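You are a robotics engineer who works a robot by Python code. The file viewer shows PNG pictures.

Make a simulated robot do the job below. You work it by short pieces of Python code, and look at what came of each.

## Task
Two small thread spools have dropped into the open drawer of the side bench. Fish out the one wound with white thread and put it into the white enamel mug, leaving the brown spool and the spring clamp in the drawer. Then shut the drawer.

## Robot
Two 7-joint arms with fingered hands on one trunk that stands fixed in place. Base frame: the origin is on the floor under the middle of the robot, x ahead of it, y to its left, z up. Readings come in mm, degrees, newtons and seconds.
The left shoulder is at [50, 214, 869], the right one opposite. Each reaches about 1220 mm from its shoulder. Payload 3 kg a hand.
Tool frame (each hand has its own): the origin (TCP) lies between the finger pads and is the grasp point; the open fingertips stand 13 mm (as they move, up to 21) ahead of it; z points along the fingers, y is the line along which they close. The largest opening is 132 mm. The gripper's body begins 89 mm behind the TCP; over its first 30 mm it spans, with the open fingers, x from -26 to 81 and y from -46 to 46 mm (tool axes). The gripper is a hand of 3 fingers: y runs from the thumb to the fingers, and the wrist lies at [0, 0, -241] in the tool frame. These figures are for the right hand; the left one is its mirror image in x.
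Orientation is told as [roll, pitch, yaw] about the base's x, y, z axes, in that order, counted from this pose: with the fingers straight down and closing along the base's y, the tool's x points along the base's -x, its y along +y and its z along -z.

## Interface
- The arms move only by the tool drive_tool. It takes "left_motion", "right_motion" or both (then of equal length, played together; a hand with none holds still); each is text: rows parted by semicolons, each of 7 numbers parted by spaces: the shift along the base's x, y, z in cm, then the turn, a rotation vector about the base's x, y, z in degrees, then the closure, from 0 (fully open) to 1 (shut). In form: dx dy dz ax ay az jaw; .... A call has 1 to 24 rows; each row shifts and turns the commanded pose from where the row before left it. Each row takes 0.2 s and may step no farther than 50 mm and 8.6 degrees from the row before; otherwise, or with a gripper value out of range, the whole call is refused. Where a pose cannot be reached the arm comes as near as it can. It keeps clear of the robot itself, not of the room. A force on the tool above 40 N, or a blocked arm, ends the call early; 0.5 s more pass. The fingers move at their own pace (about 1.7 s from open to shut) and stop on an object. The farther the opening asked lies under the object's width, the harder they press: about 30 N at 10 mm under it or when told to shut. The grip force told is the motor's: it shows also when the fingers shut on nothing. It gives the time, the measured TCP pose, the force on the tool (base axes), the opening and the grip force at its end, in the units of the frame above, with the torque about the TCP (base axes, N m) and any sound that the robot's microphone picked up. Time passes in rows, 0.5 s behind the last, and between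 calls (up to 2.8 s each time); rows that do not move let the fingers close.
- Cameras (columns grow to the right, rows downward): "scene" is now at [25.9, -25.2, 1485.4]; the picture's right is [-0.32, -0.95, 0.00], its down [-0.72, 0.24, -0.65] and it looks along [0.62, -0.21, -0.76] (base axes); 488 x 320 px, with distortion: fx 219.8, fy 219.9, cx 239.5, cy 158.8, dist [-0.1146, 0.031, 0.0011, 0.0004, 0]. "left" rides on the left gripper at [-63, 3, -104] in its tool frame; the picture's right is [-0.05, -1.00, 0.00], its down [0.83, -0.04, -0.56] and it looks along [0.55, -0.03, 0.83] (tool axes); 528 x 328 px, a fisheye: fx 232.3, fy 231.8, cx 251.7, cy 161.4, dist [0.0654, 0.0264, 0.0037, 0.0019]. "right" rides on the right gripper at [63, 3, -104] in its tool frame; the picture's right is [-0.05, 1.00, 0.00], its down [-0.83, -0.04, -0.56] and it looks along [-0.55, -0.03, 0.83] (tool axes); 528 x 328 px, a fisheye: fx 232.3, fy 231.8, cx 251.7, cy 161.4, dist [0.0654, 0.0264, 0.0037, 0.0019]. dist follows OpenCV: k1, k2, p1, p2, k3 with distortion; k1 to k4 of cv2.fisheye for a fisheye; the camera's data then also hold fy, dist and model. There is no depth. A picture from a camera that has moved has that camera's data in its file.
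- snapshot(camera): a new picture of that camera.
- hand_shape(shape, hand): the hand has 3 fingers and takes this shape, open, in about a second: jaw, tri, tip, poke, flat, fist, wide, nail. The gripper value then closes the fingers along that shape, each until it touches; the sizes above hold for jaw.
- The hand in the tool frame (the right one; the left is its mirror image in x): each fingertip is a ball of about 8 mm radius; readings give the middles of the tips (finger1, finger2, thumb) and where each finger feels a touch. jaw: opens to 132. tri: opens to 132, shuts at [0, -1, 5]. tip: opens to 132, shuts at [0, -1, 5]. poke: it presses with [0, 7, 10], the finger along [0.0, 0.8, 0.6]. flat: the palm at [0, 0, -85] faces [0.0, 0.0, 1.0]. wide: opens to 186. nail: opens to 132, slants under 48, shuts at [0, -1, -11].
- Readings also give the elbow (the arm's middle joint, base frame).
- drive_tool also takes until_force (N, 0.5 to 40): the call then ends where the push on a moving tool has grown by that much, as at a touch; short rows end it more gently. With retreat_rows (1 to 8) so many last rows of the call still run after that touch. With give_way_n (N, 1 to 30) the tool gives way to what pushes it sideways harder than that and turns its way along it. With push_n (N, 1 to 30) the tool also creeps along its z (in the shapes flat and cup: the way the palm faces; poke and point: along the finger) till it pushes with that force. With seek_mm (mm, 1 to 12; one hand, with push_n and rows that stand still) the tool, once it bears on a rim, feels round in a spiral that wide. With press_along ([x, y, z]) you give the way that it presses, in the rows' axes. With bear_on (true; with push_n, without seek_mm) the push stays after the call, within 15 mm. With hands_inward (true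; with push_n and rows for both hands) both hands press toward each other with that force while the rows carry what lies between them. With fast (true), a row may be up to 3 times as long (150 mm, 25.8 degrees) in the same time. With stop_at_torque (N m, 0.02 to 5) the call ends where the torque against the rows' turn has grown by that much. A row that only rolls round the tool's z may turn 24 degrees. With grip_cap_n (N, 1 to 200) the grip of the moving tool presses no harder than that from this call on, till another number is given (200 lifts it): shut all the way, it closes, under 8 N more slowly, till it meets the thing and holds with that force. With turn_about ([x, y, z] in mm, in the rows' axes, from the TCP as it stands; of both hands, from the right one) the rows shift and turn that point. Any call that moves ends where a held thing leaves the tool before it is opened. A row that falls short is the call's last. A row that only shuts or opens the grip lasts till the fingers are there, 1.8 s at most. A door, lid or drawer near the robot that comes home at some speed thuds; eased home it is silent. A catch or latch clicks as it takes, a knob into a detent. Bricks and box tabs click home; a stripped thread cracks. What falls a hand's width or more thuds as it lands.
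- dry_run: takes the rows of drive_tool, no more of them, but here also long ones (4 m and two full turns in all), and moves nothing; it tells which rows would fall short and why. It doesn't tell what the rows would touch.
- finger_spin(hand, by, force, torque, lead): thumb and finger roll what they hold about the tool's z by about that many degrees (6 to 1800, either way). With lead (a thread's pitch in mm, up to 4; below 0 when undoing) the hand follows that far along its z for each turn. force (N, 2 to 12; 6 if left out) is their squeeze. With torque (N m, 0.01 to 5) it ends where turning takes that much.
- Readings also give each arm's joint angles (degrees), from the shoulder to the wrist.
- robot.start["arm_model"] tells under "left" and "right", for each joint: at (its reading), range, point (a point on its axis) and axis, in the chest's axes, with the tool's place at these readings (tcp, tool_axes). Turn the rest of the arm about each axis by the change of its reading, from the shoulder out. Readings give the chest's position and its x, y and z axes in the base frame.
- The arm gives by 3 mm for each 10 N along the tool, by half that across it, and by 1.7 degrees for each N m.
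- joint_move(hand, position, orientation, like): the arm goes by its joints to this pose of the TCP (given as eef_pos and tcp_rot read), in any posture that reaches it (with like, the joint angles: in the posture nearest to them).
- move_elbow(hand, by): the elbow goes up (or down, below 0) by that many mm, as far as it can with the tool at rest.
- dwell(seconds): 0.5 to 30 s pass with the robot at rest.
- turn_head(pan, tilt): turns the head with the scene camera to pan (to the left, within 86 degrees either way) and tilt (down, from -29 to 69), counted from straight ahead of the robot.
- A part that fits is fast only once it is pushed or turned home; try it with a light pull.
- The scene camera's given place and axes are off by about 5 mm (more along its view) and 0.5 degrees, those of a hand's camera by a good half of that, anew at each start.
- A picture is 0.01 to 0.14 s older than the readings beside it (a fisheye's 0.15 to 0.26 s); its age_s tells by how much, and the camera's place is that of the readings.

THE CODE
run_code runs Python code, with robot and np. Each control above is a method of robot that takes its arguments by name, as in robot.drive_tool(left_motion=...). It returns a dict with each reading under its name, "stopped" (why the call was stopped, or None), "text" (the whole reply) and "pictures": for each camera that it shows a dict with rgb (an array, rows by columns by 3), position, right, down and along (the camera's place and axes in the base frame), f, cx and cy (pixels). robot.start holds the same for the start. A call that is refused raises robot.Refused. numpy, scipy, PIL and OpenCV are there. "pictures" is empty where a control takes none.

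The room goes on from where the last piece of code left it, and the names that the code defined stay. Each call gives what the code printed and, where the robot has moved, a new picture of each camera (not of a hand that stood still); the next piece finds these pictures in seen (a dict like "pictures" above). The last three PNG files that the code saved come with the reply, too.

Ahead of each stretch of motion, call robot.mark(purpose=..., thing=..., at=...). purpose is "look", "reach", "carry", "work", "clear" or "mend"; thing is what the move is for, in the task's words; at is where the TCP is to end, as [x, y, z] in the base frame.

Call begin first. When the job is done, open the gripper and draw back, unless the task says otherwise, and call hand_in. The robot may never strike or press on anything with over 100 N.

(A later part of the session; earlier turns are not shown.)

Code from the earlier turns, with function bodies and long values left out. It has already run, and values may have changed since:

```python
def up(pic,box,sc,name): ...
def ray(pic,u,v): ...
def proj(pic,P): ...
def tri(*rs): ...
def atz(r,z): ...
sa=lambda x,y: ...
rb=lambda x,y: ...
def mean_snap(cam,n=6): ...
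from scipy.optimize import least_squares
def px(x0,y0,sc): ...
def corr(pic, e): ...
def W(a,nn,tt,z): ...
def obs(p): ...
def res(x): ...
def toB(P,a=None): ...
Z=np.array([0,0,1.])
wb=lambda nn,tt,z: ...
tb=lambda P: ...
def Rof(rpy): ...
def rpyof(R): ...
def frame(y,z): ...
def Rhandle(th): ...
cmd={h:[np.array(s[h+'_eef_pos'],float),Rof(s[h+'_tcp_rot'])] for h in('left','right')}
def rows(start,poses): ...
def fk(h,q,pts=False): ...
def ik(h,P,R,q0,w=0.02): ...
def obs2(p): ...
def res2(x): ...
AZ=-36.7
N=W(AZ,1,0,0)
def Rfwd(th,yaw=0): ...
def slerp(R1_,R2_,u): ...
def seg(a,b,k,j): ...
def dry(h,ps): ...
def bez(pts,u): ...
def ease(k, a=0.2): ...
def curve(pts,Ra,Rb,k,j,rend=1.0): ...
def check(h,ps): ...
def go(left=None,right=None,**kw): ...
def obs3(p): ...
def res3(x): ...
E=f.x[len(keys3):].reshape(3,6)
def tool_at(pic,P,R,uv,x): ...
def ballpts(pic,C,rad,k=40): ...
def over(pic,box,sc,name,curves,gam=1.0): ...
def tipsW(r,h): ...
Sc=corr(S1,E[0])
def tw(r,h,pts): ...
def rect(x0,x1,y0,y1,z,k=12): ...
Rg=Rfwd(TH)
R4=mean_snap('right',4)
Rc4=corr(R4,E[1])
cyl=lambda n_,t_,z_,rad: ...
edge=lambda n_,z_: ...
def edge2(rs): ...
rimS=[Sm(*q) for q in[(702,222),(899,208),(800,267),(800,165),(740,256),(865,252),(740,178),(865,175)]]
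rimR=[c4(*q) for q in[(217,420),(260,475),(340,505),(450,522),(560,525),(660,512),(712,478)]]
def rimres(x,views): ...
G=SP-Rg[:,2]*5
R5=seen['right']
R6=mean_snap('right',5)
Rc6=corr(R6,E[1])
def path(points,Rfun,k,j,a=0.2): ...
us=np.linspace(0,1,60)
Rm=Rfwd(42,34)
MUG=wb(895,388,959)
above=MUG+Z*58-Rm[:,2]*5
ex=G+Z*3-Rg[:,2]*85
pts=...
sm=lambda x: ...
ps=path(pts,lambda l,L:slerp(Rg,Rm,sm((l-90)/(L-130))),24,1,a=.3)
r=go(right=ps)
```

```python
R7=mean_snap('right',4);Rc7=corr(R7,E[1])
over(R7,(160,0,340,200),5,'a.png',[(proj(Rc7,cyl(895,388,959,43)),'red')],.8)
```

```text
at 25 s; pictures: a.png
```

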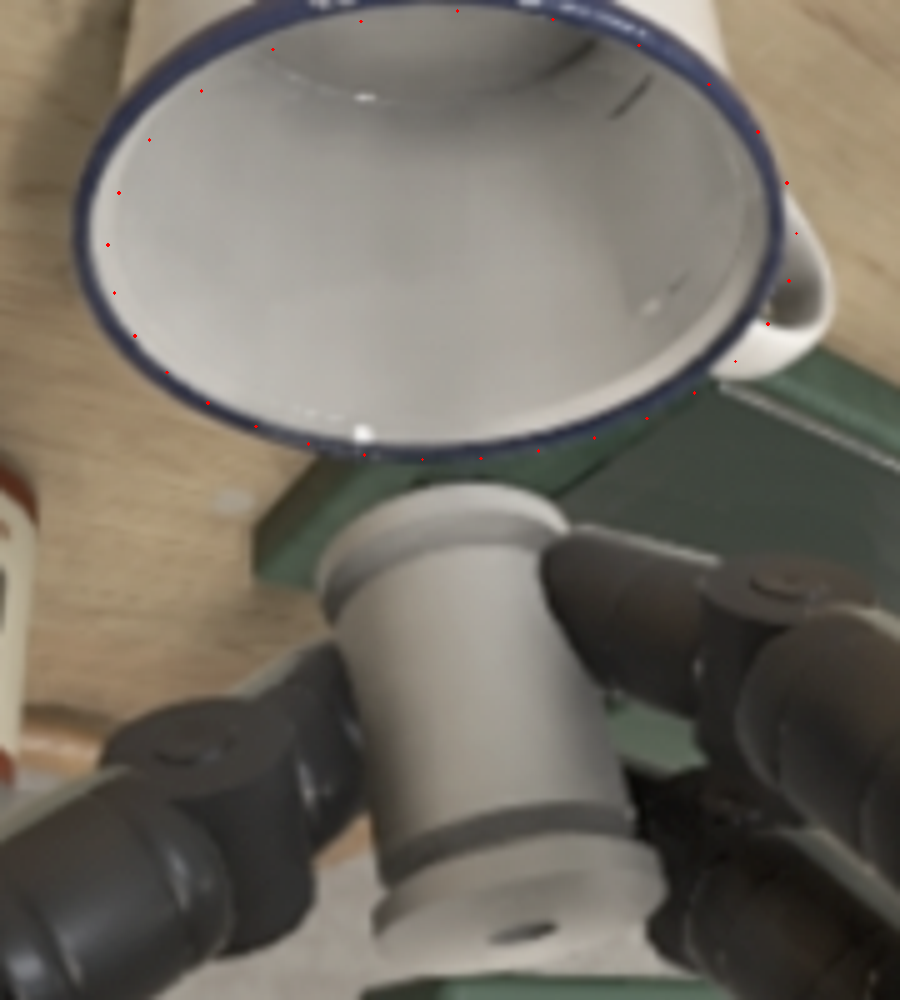

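```python
a7=px(160,0,5)
rim7=[a7(*q) for q in[(82,230),(103,140),(170,65),(260,15),(620,25),(720,90),(776,210),(755,310),(680,388),(560,437),(420,454),(280,433),(160,378),(100,305)]]
for views in ([(Sc,rimS),(Rc4,rimR),(Rc7,rim7)],[(Rc4,rimR),(Rc7,rim7)],[(R4,rimR),(R7,rim7)]):
    f=least_squares(rimres,[894,386,959,43],args=(views,),diff_step=3e-4);print('rim',f.x,f.fun.max())
f=least_squares(rimres,[894,386,959,43],args=([(Sc,rimS),(Rc4,rimR),(Rc7,rim7)],),diff_step=3e-4);rim=f.x
# spool ends in the tool frame, from the flange widths (29.5 mm)
Pr=np.array(r['right_eef_pos']);Rr=Rof(r['right_tcp_rot'])
for nme,u1,u2 in[('top',(374,930),(668,893)),('bottom',(318,585),(570,530))]:
    o,d1=ray(Rc7,*a7(*u1));o,d2=ray(Rc7,*a7(*u2));D=14.7/np.sin(np.arccos(d1@d2)/2);d=(d1+d2)/np.linalg.norm(d1+d2);P=o+d*D
    print(nme,(Rr.T@(P-Pr)).round(1),(P-Pr).round(1))
# finger capsules for a given half opening
def fingerpts(hw):
    tip=hw+8;k=(tip-21.3);out=[]
    for x,sg in((12,1),(-12,1),(0,-1)):
        J=[np.array([x,sg*tip,5,8]),np.array([x,sg*(34.5+.85*k),-13,9.5]),np.array([x,sg*(47+.45*k),-46,11]),np.array([x,sg*32,-95,12])]
        for a,b in zip(J,J[1:]):out+=[a+(b-a)*u for u in np.linspace(0,1,10)]
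    return np.array(out)
RC=np.array(cyl(*rim[:3],rim[3]));RC=np.array([wb(rim[0]+rim[3]*np.cos(a),rim[1]+rim[3]*np.sin(a),rim[2]) for a in np.linspace(0,6.28,120)])
C0=wb(*rim[:3]);fw=W(AZ+34,1,0,0)
for th in(42,34):
  Rm_=Rfwd(th,34)
  for off in(0,6):
    o=[]
    for dz in(16,12,8,4,0,-4):
        P=C0+Z*dz+fw*off;F=fingerpts(19);Q=P+F[:,:3]@Rm_.T
        o.append((np.linalg.norm(Q[:,None]-RC[None],axis=2).min(1)-F[:,3]-2).min())
    print(th,off,np.array(o))
```

```text
rim [894.8 384.8 958.1  43.6] 1.6460789444120694
rim [894.9 384.8 958.   43.6] 1.717074192554273
rim [895.4 385.2 955.   44.1] 1.9184149726850666
top [-11.7   5.6 -16. ] [-1.8  5.8 19.7]
bottom [12.2 -1.1 19. ] [  3.6  -1.3 -22.3]
42 0 [ 3.1 -0.2 -3.4 -6.6 -9.8 -9.9]
42 6 [  4.    0.9  -2.2  -5.4  -8.3 -10.6]
34 0 [  4.2   1.1  -1.9  -4.9  -7.9 -10.8]
34 6 [ 5.2  2.2 -0.7 -3.6 -6.6 -8.8]
at 25 s; pictures: none, as the robot has not moved
```

```python
off=cmd['right'][0]-Pr
Rm2=Rfwd(38,34);lat=W(AZ+34,0,1,0)
tgt=C0+Z*13.5+fw*4-lat*1
F=fingerpts(17);Q=tgt+F[:,:3]@Rm2.T
print('gap',(np.linalg.norm(Q[:,None]-RC[None],axis=2).min(1)-F[:,3]-2).min())
rel=tgt+off
ps=curve([cmd['right'][0],rel+Z*25,rel],cmd['right'][1],Rm2,6,1)
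back=rel+Z*150-fw*65;Rback=Rfwd(24,34)
ps_back=curve([rel,rel+Z*80-fw*15,back],Rm2,Rback,8,.4)
print(check('right',ps),dry('right',ps+ps_back))
robot.mark(purpose='carry',thing='white thread spool',at=[float(v) for v in rel])
r=go(right=ps+[(rel,Rm2,.74),(rel,Rm2,.74)])
```

```text
gap 4.158294085886052
(np.float64(9.4), np.float64(0.8)) every row is in reach
time_s: 28.1
left_eef_pos: [399.0, -147.7, 770.8]
left_tcp_rot: [20.4, -0.2, -126.8]
left_ft_force: [3.5, -1.9, -13.4]
left_mean force: [4.44, -1.72, -13.94]
left_torque: [-0.01, -0.02, -0.02]
left_gripper_width: 3.9
left_finger_force: 29.9
left_shape: jaw
left_fingertips: [[-12.5, 7.6, 4.8], [11.8, 7.5, 3.8], [0.3, -5.9, 2.2]]
left_touch: [[-12.0, 6.2, -1.5], [11.9, 6.5, -2.7], [0.2, -2.8, -4.2]]
left_joint angles: [-48.0, 9.2, -4.1, 34.5, -19.1, -1.9, 35.6]
left_elbow: [258.7, -57.3, 1277.3]
right_eef_pos: [949.2, -228.1, 972.3]
right_tcp_rot: [0.1, -38.2, -2.7]
right_ft_force: [0.0, -0.6, 0.1]
right_mean force: [0.02, -0.22, -0.12]
right_torque: [0.01, 0.0, 0.01]
right_gripper_width: 34.0
right_finger_force: 0.0
right_shape: jaw
right_fingertips: [[12.2, 24.7, 5.2], [-12.2, 24.6, 4.5], [-0.2, -26.2, 3.8]]
right_joint angles: [19.0, 19.3, -12.8, 8.7, 9.7, 15.6, -83.9]
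right_elbow: [526.0, -227.1, 1249.2]
right joints allow a turn about the tool's z of: [260.0, -100.0]
chest position: [0.0, 0.0, 953.9]
chest axes: [[1.0, 0.0, -0.0001], [0.0, 1.0, 0.0001], [0.0001, -0.0001, 1.0]]
head pan, tilt: [-18.4, 49.3]
left bench [408.2 120.  770.8] cmd [407.8 119.7 772.5]
right bench [897.4 384.4 972.3] cmd [897.4 386.6 973.2]
at 28 s; pictures: scene, right
```

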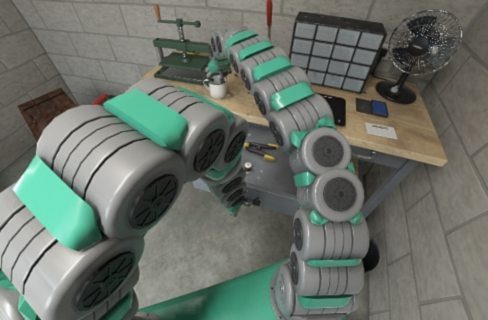

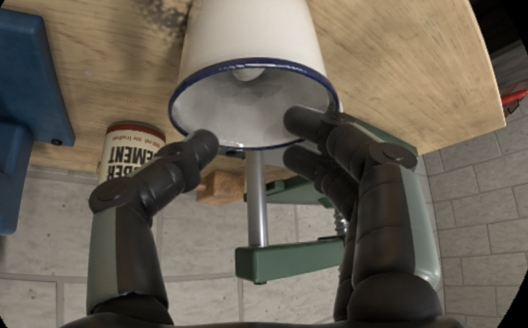

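```python
ps_back=curve([rel,rel+Z*80-fw*15,back],Rm2,Rback,9,0)
ps_back=[(P,R,.74 if i<2 else 0) for i,(P,R,j) in enumerate(ps_back)]
print(check('right',ps_back),dry('right',ps_back))
robot.mark(purpose='clear',thing='white enamel mug',at=[float(v) for v in back])
r=go(right=ps_back)
R8=mean_snap('right',3);up(R8,(170,0,350,130),6,'a.png')
L4=mean_snap('left',3)
Pl=np.array(r['left_eef_pos']);Rl=Rof(r['left_tcp_rot'])
up(L4,(60,80,420,328),3,'b.png')
```

```text
(np.float64(21.7), np.float64(1.8)) every row is in reach
time_s: 30.6
left_eef_pos: [399.1, -147.7, 770.5]
left_tcp_rot: [20.4, -0.2, -126.8]
left_ft_force: [4.0, -1.2, -13.7]
left_torque: [0.04, 0.03, -0.01]
left_gripper_width: 3.9
left_finger_force: 30.2
left_shape: jaw
left_fingertips: [[-12.5, 7.6, 4.8], [11.8, 7.5, 3.8], [0.3, -5.9, 2.2]]
left_touch: [[-12.2, 6.9, -2.1], [12.1, 5.7, -1.9], [-0.1, -2.5, -4.4]]
left_joint angles: [-48.0, 9.2, -4.1, 34.5, -19.1, -1.9, 35.6]
left_elbow: [256.9, -58.5, 1278.6]
right_eef_pos: [883.3, -224.8, 1122.1]
right_tcp_rot: [0.3, -24.2, -2.6]
right_ft_force: [-0.6, 0.1, -0.4]
right_torque: [0.02, -0.01, -0.01]
right_gripper_width: 131.1
right_finger_force: 0.1
right_shape: jaw
right_fingertips: [[11.5, 73.9, 4.8], [-11.6, 74.1, 4.4], [0.1, -76.1, 4.0]]
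right_joint angles: [0.8, 22.8, -0.3, -5.0, -0.6, 35.9, -88.0]
right_elbow: [538.3, -217.5, 1280.0]
right joints allow a turn about the tool's z of: [0.0, 0.0]
chest position: [0.0, 0.0, 953.9]
chest axes: [[1.0, 0.0001, -0.0002], [-0.0001, 1.0, 0.0001], [0.0002, -0.0001, 1.0]]
head pan, tilt: [-18.4, 49.3]
left bench [408.3 120.1 770.5] cmd [407.8 119.7 772.5]
right bench [ 842.6  347.6 1122.1] cmd [ 843.5  350.3 1123.2]
at 31 s; pictures: scene, right, a.png, b.png
```

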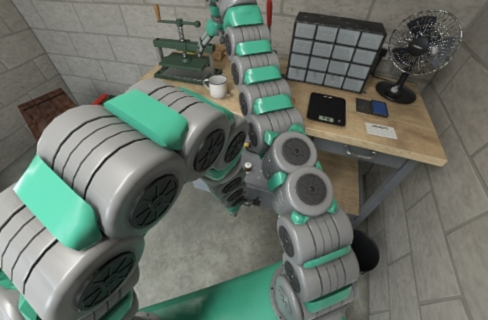

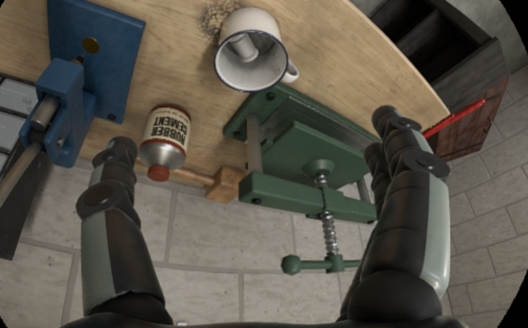

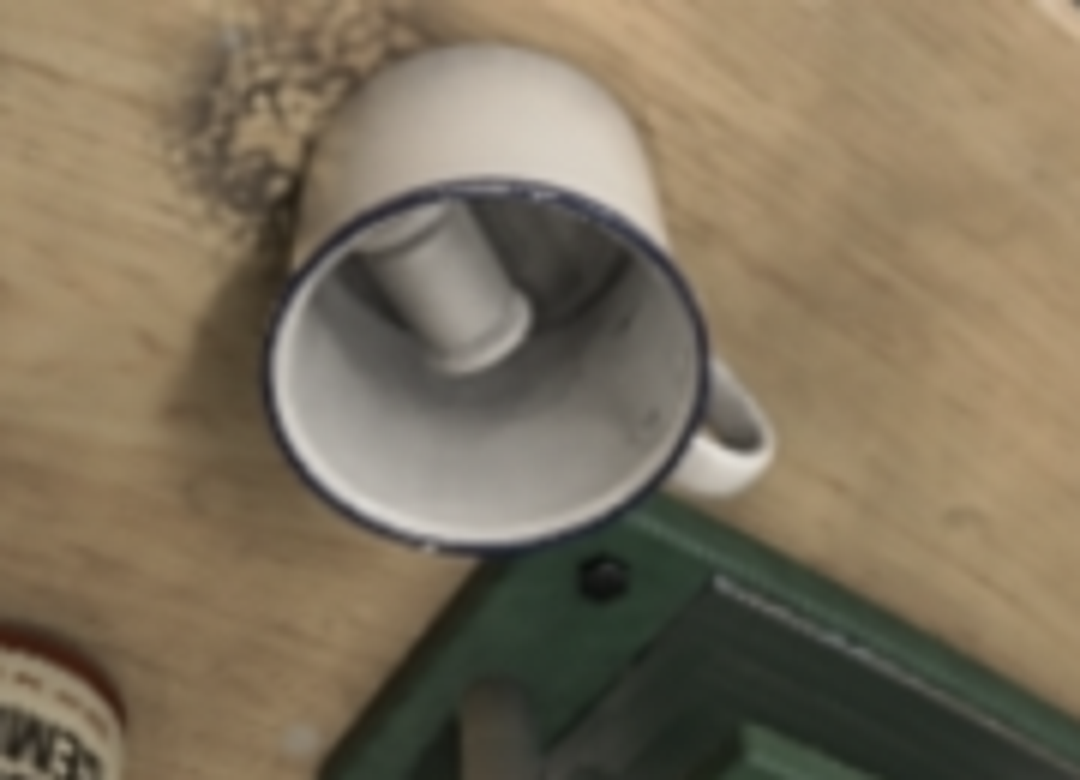

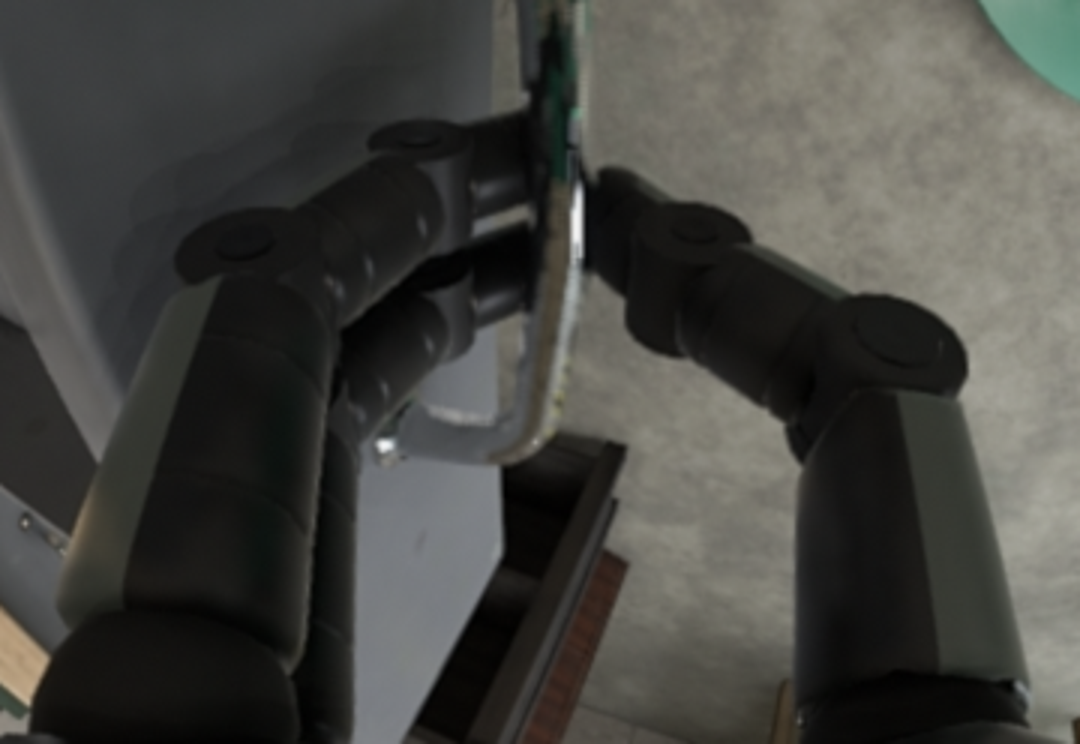

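```python
l4=px(60,80,3)
print('pip',tool_at(L4,Pl,Rl,l4(243,243),-23),'dip',tool_at(L4,Pl,Rl,l4(417,138),-21.5))
cmd['left']=[wb(407,119.5,776),Rhandle(20.3)]
def onbar(nn,th):
    R=Rhandle(th);return (wb(nn,119.5,778.3)-R@np.array([0,.5,-2.5]),R,1)
n0=406.5
for thE in(80,75,70):
    n1=772
    psh=[onbar(n0+(n1-n0)*e,20.3+(thE-20.3)*e) for e in ease(20,.25)]
    print(thE,check('left',psh),dry('left',psh+[onbar(800,thE),onbar(830,thE),onbar(700,thE)]))
```

```text
pip [-23.   39.4 -43.7] dip [-21.5  25.6 -12.4]
80 (np.float64(23.0), np.float64(3.7)) every row is in reach
75 (np.float64(23.0), np.float64(3.4)) every row is in reach
70 (np.float64(23.0), np.float64(3.1)) every row is in reach
at 31 s; pictures: scene
```

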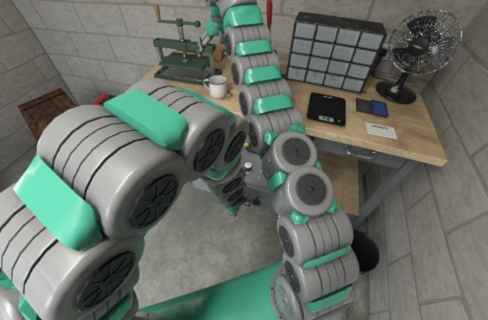

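```python
thE=82
psh=[onbar(n0+(772-n0)*e,20.3+(thE-20.3)*e) for e in ease(22,.28)]
print(check('left',psh),dry('left',psh+[onbar(800,thE),onbar(830,thE)]))
robot.mark(purpose='work',thing='drawer',at=[float(v) for v in onbar(798,thE)[0]])
r=go(left=psh,grip_cap_n=12)
```

```text
(np.float64(21.6), np.float64(3.6)) every row is in reach
time_s: 35.0
left_eef_pos: [606.4, -303.6, 776.7]
left_tcp_rot: [64.4, -0.3, -126.5]
left_ft_force: [0.5, -2.3, -7.9]
left_torque: [-0.05, -0.11, 0.06]
left_gripper_width: 3.7
left_finger_force: 11.9
left_shape: jaw
left_fingertips: [[-12.5, 0.7, 2.2], [12.1, 2.5, 1.7], [0.0, -6.7, 1.9]]
left_touch: [-, -, [0.1, -7.9, -9.7]]
left_joint angles: [-47.7, 17.8, 1.7, 29.9, 10.0, -19.2, -3.3]
left_elbow: [357.2, -101.6, 1142.2]
right_eef_pos: [883.3, -223.1, 1122.3]
right_tcp_rot: [0.2, -24.1, -2.6]
right_ft_force: [0.9, 0.1, -0.8]
right_torque: [0.02, -0.03, 0.0]
right_gripper_width: 131.1
right_finger_force: 0.1
right_shape: jaw
right_fingertips: [[11.5, 73.9, 4.8], [-11.6, 74.1, 4.4], [0.1, -76.1, 4.0]]
right_joint angles: [0.4, 22.5, -0.1, -4.5, -0.8, 35.5, -88.1]
right_elbow: [535.6, -219.2, 1283.6]
left joints allow a turn about the tool's z of: [0.0, -210.0]
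chest position: [-0.1, 0.0, 953.9]
chest axes: [[1.0, -0.0002, 0.0], [0.0002, 1.0, 0.0], [0.0, 0.0, 1.0]]
head pan, tilt: [-18.4, 49.3]
stopped in row 16 (left hand): the held thing left the tool; the commanded pose is now the measured one
left bench [667.6 119.  776.7] cmd [667.6 119.  776.7]
right bench [ 841.5  349.  1122.3] cmd [ 843.5  350.3 1123.2]
at 35 s; pictures: scene, left
```

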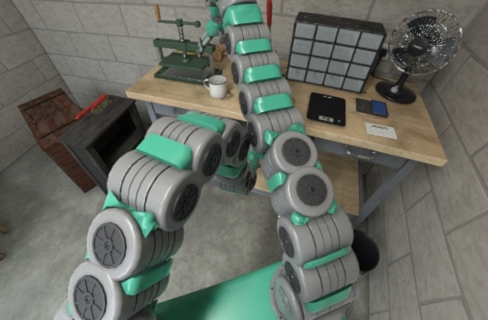

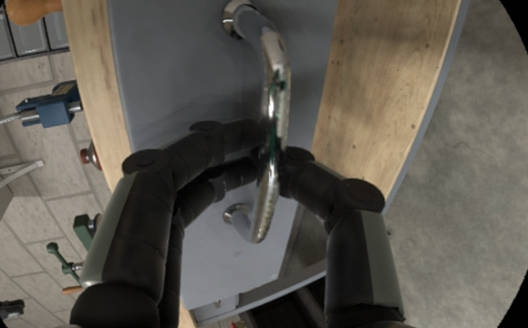

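```python
P0=cmd['left'][0];th0=64.4
psh=[(wb(667.6+(786-667.6)*e,119,776.7-2.2*min(1,3*e)),Rhandle(th0+(82-th0)*min(1,e*1.15)),1) for e in ease(9,.3)]
print(check('left',psh),dry('left',psh+[(wb(840,119,774.5),Rhandle(82),1)]))
robot.mark(purpose='work',thing='drawer',at=[float(v) for v in wb(829,119,774.5)])
r=go(left=psh)
```

```text
(np.float64(17.2), np.float64(2.9)) every row is in reach
time_s: 37.2
left_eef_pos: [700.9, -370.7, 773.4]
left_tcp_rot: [81.4, 0.1, -126.6]
left_ft_force: [-2.5, 0.6, -0.6]
left_torque: [0.02, 0.04, 0.0]
left_gripper_width: 0.1
left_finger_force: 11.9
left_shape: jaw
left_fingertips: [[-12.0, 2.6, 2.8], [12.5, 2.6, 3.1], [0.7, -3.9, 1.2]]
left_joint angles: [-48.6, 23.8, 3.8, 23.4, 5.4, -22.2, -4.0]
left_elbow: [399.7, -130.6, 1046.0]
right_eef_pos: [883.3, -222.9, 1122.4]
right_tcp_rot: [0.2, -24.1, -2.6]
right_ft_force: [0.1, -0.5, 0.5]
right_torque: [-0.05, 0.01, 0.0]
right_gripper_width: 131.1
right_finger_force: 0.1
right_shape: jaw
right_fingertips: [[11.5, 73.9, 4.8], [-11.6, 74.1, 4.4], [0.1, -76.1, 4.0]]
right_joint angles: [0.4, 22.5, -0.1, -4.5, -0.8, 35.5, -88.1]
right_elbow: [535.6, -219.2, 1283.6]
left joints allow a turn about the tool's z of: [170.0, -180.0]
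chest position: [-0.1, 0.0, 953.9]
chest axes: [[1.0, 0.0, 0.0], [0.0, 1.0, 0.0], [0.0, 0.0, 1.0]]
head pan, tilt: [-18.4, 49.3]
left bench [783.5 121.7 773.4] cmd [786.  119.  774.5]
right bench [ 841.4  349.2 1122.4] cmd [ 843.5  350.3 1123.2]
at 37 s; pictures: scene, left
```

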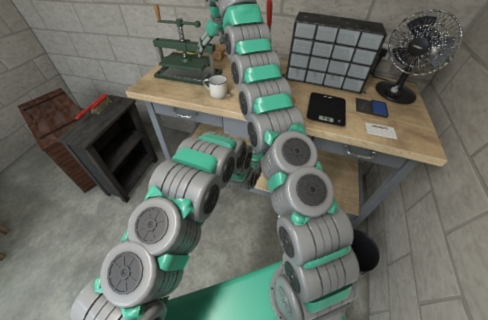

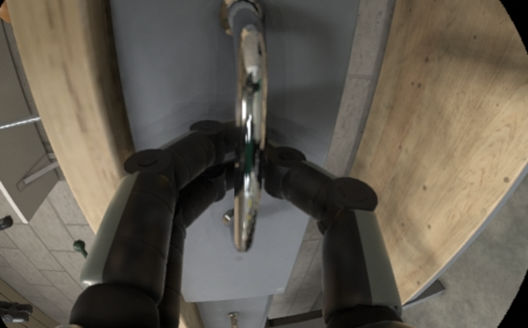

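```python
psh=[(wb(nn,119,774.5),Rhandle(82),1) for nn in np.linspace(786,842,13)[1:]]
robot.mark(purpose='work',thing='drawer',at=[float(v) for v in wb(829,119,774.5)])
r=go(left=psh,until_force=10)
```

```text
time_s: 39.8
left_eef_pos: [730.6, -396.6, 775.0]
left_tcp_rot: [81.4, 0.2, -126.7]
left_ft_force: [-1.8, 0.6, 1.2]
left_torque: [0.0, -0.03, 0.0]
left_gripper_width: 0.1
left_finger_force: 12.0
left_shape: jaw
left_fingertips: [[-12.0, 2.6, 2.8], [12.5, 2.6, 3.1], [0.5, -3.1, 2.7]]
left_joint angles: [-48.5, 25.0, 3.6, 20.5, 6.0, -19.6, -4.3]
left_elbow: [409.2, -139.4, 1033.8]
right_eef_pos: [883.2, -223.3, 1122.2]
right_tcp_rot: [0.2, -24.1, -2.6]
right_ft_force: [0.4, -0.6, 0.5]
right_torque: [0.0, -0.04, 0.0]
right_gripper_width: 131.1
right_finger_force: 0.1
right_shape: jaw
right_fingertips: [[11.5, 73.9, 4.8], [-11.6, 74.1, 4.4], [0.1, -76.1, 4.0]]
right_joint angles: [0.4, 22.5, -0.1, -4.5, -0.8, 35.4, -88.1]
right_elbow: [535.6, -219.2, 1283.6]
left joints allow a turn about the tool's z of: [160.0, -170.0]
chest position: [-0.1, 0.0, 953.9]
chest axes: [[1.0, -0.0001, 0.0], [0.0001, 1.0, 0.0], [0.0, 0.0, 1.0]]
head pan, tilt: [-18.4, 49.3]
heard: click
stopped in row 11 (left hand): the force on the tool changed by as much as was asked; the commanded pose now lies on the row's line, as far along as the tool got
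left bench [822.8 118.6 775. ] cmd [822.8 118.6 775. ]
right bench [ 841.6  348.8 1122.2] cmd [ 843.5  350.3 1123.2]
at 40 s; pictures: scene, left
```

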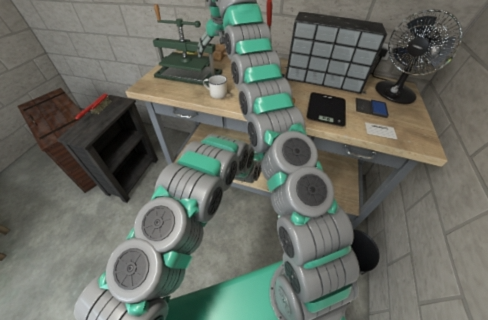

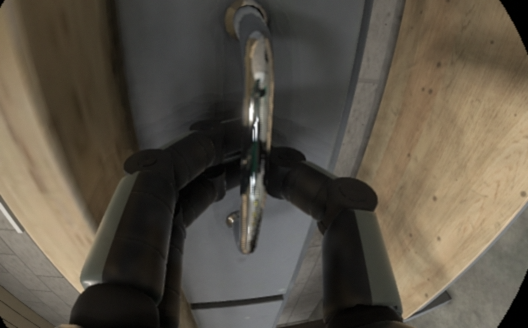

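```python
L5=mean_snap('left',5)
Pl=np.array(r['left_eef_pos']);Rl=Rof(r['left_tcp_rot'])
over(L5,(170,190,350,328),6,'a.png',[],.6)
print('bar',[tool_at(L5,Pl,Rl,uv,x) for uv,x in[((258,140),-22),((255,185),-10)]])
```

```text
bar [array([-22. ,  -1.3, -27.9]), array([-10. ,  -0.8, -39.4])]
at 40 s; pictures: a.png
```

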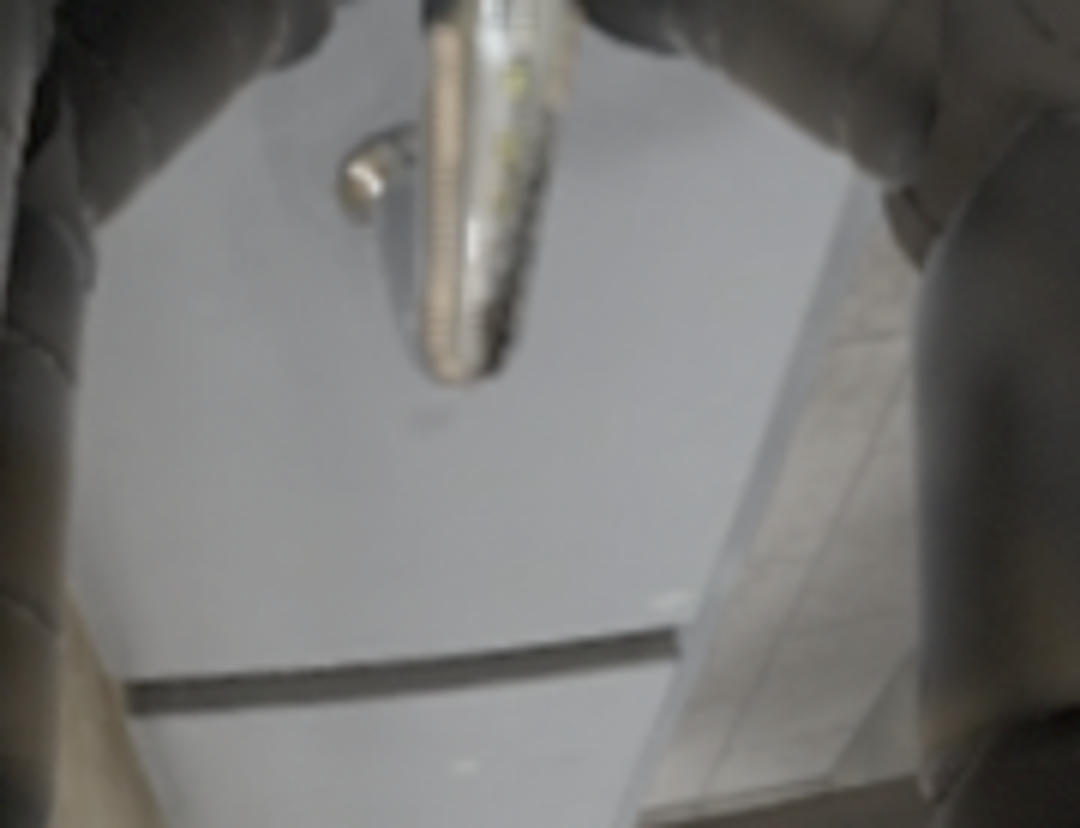

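```python
Rz=Rhandle(81.5);P0=cmd['left'][0];cmd['left'][1]=Rz
b=lambda d:P0-Rz[:,2]*d-Z*2
psr=[(b(3),Rz,.81),(b(6),Rz,.81),(b(11),Rz,.81),(b(22),Rz,.81),(b(40),Rz,.81),(b(62),Rz,.81)]
end=wb(655,125,850)
for u in (.2,.4,.58,.74,.87,.96,1):
    psr.append((bez([b(62),b(120),end],u),slerp(Rz,Rhandle(60),u),.81 if u<.3 else 0))
psr+=[psr[-1]]
print(check('left',psr),dry('left',psr))
robot.mark(purpose='clear',thing='drawer handle',at=[float(v) for v in end])
r=go(left=psr)
S9=mean_snap('scene',4);up(S9,(120,40,420,220),4,'a.png')
```

```text
(np.float64(23.9), np.float64(4.3)) every row is in reach
time_s: 43.5
left_eef_pos: [599.5, -289.9, 847.0]
left_tcp_rot: [60.0, 0.2, -126.9]
left_ft_force: [0.4, 0.1, -0.1]
left_torque: [-0.01, 0.0, 0.01]
left_gripper_width: 130.0
left_finger_force: 0.0
left_shape: jaw
left_fingertips: [[-11.8, 74.7, 4.7], [12.1, 73.9, 5.3], [0.6, -74.7, 3.9]]
left_joint angles: [-47.4, 13.7, 3.6, 30.5, 11.2, -14.7, -10.1]
left_elbow: [344.0, -64.2, 1219.7]
right_eef_pos: [883.3, -222.9, 1122.3]
right_tcp_rot: [0.2, -24.1, -2.6]
right_ft_force: [-0.4, 0.1, -0.4]
right_torque: [0.01, 0.01, 0.03]
right_gripper_width: 131.1
right_finger_force: 0.0
right_shape: jaw
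right_fingertips: [[11.5, 73.9, 4.8], [-11.6, 74.1, 4.4], [0.1, -76.1, 4.0]]
right_joint angles: [0.4, 22.5, -0.1, -4.5, -0.8, 35.5, -88.1]
right_elbow: [535.6, -219.2, 1283.6]
left joints allow a turn about the tool's z of: [20.0, -230.0]
chest position: [-0.1, 0.0, 953.9]
chest axes: [[1.0, 0.0, 0.0], [0.0, 1.0, 0.0], [0.0, 0.0, 1.0]]
head pan, tilt: [-18.4, 49.3]
left bench [653.9 125.8 847. ] cmd [655. 125. 850.]
right bench [ 841.4  349.2 1122.3] cmd [ 843.5  350.3 1123.2]
at 44 s; pictures: scene, left, a.png
```

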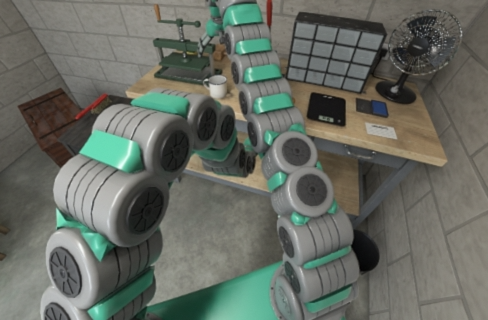

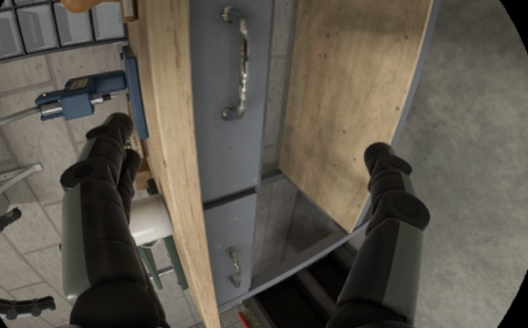

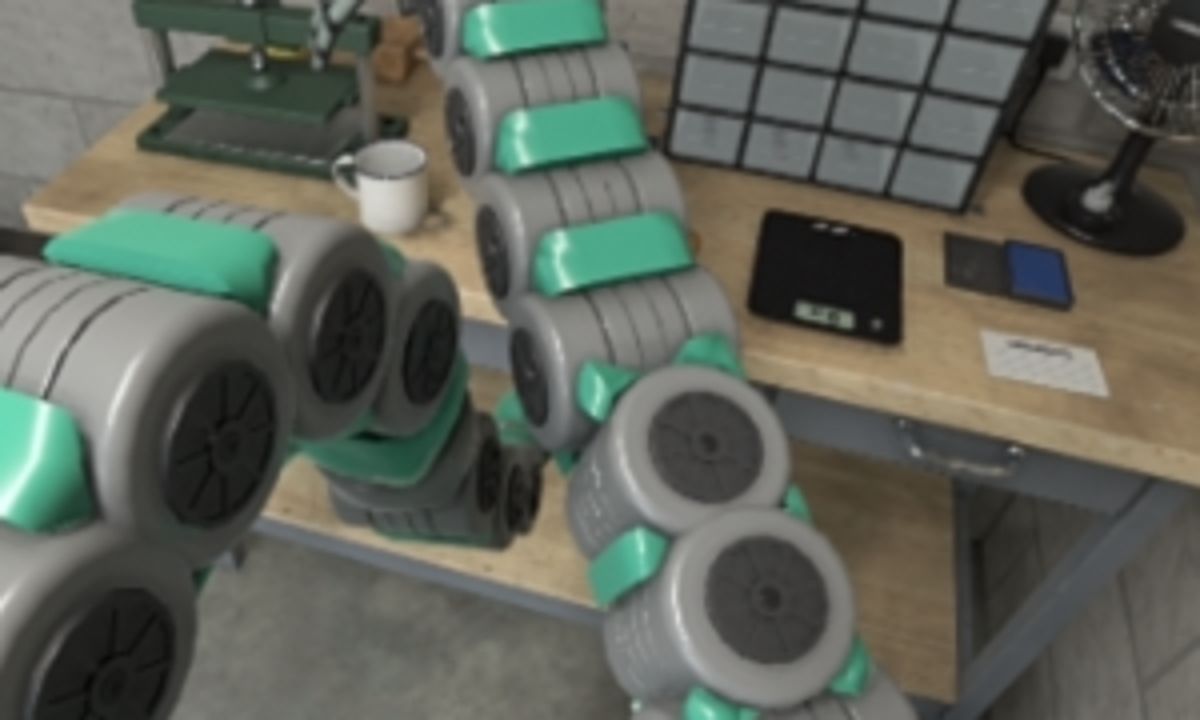

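```python
L6=mean_snap('left',4);R9=mean_snap('right',3)
cur=[(proj(L6,[wb(nn,t_,718) for t_ in np.arange(0,760,12)]),c) for nn,c in((835,'red'),)]
over(L6,(180,0,310,328),3,'a.png',cur,.7)
up(R9,(170,0,350,130),5,'b.png')
```

```text
at 44 s; pictures: a.png, b.png
```

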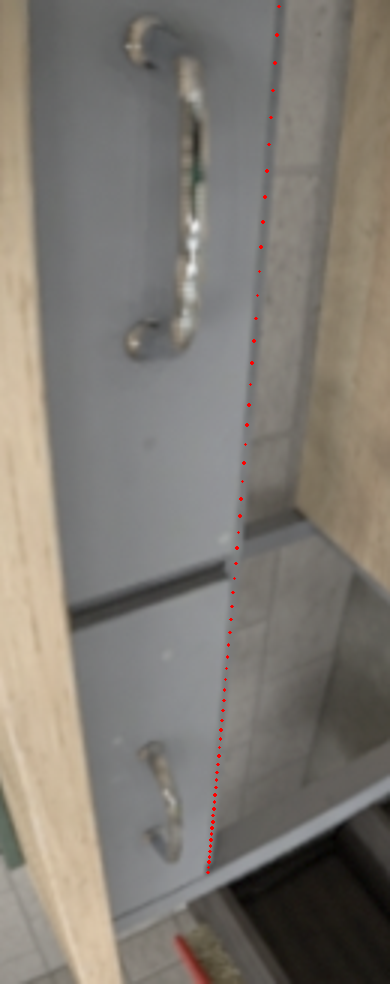

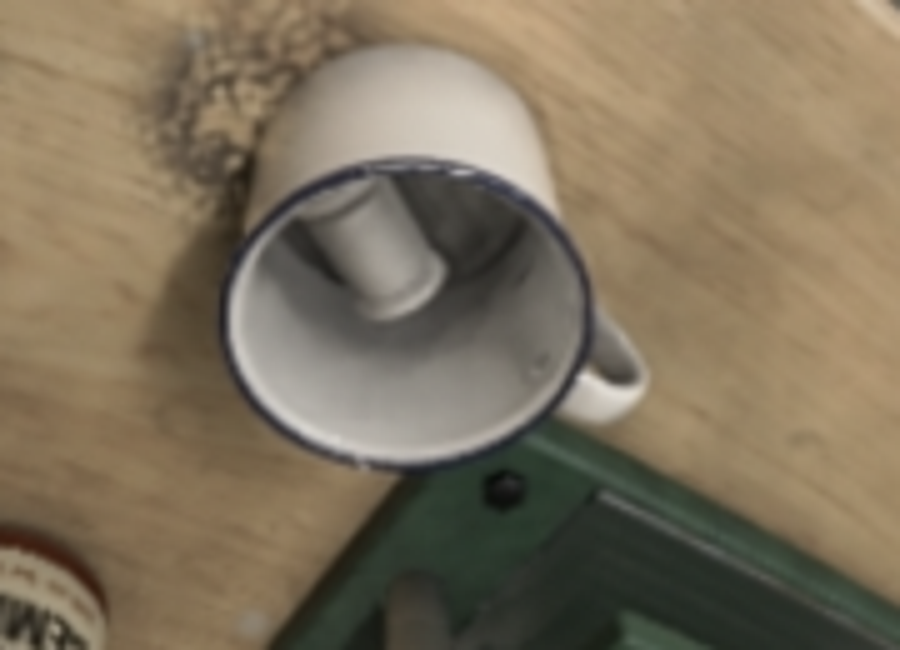

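Request:
hand_in()

```text
Handed in.
```

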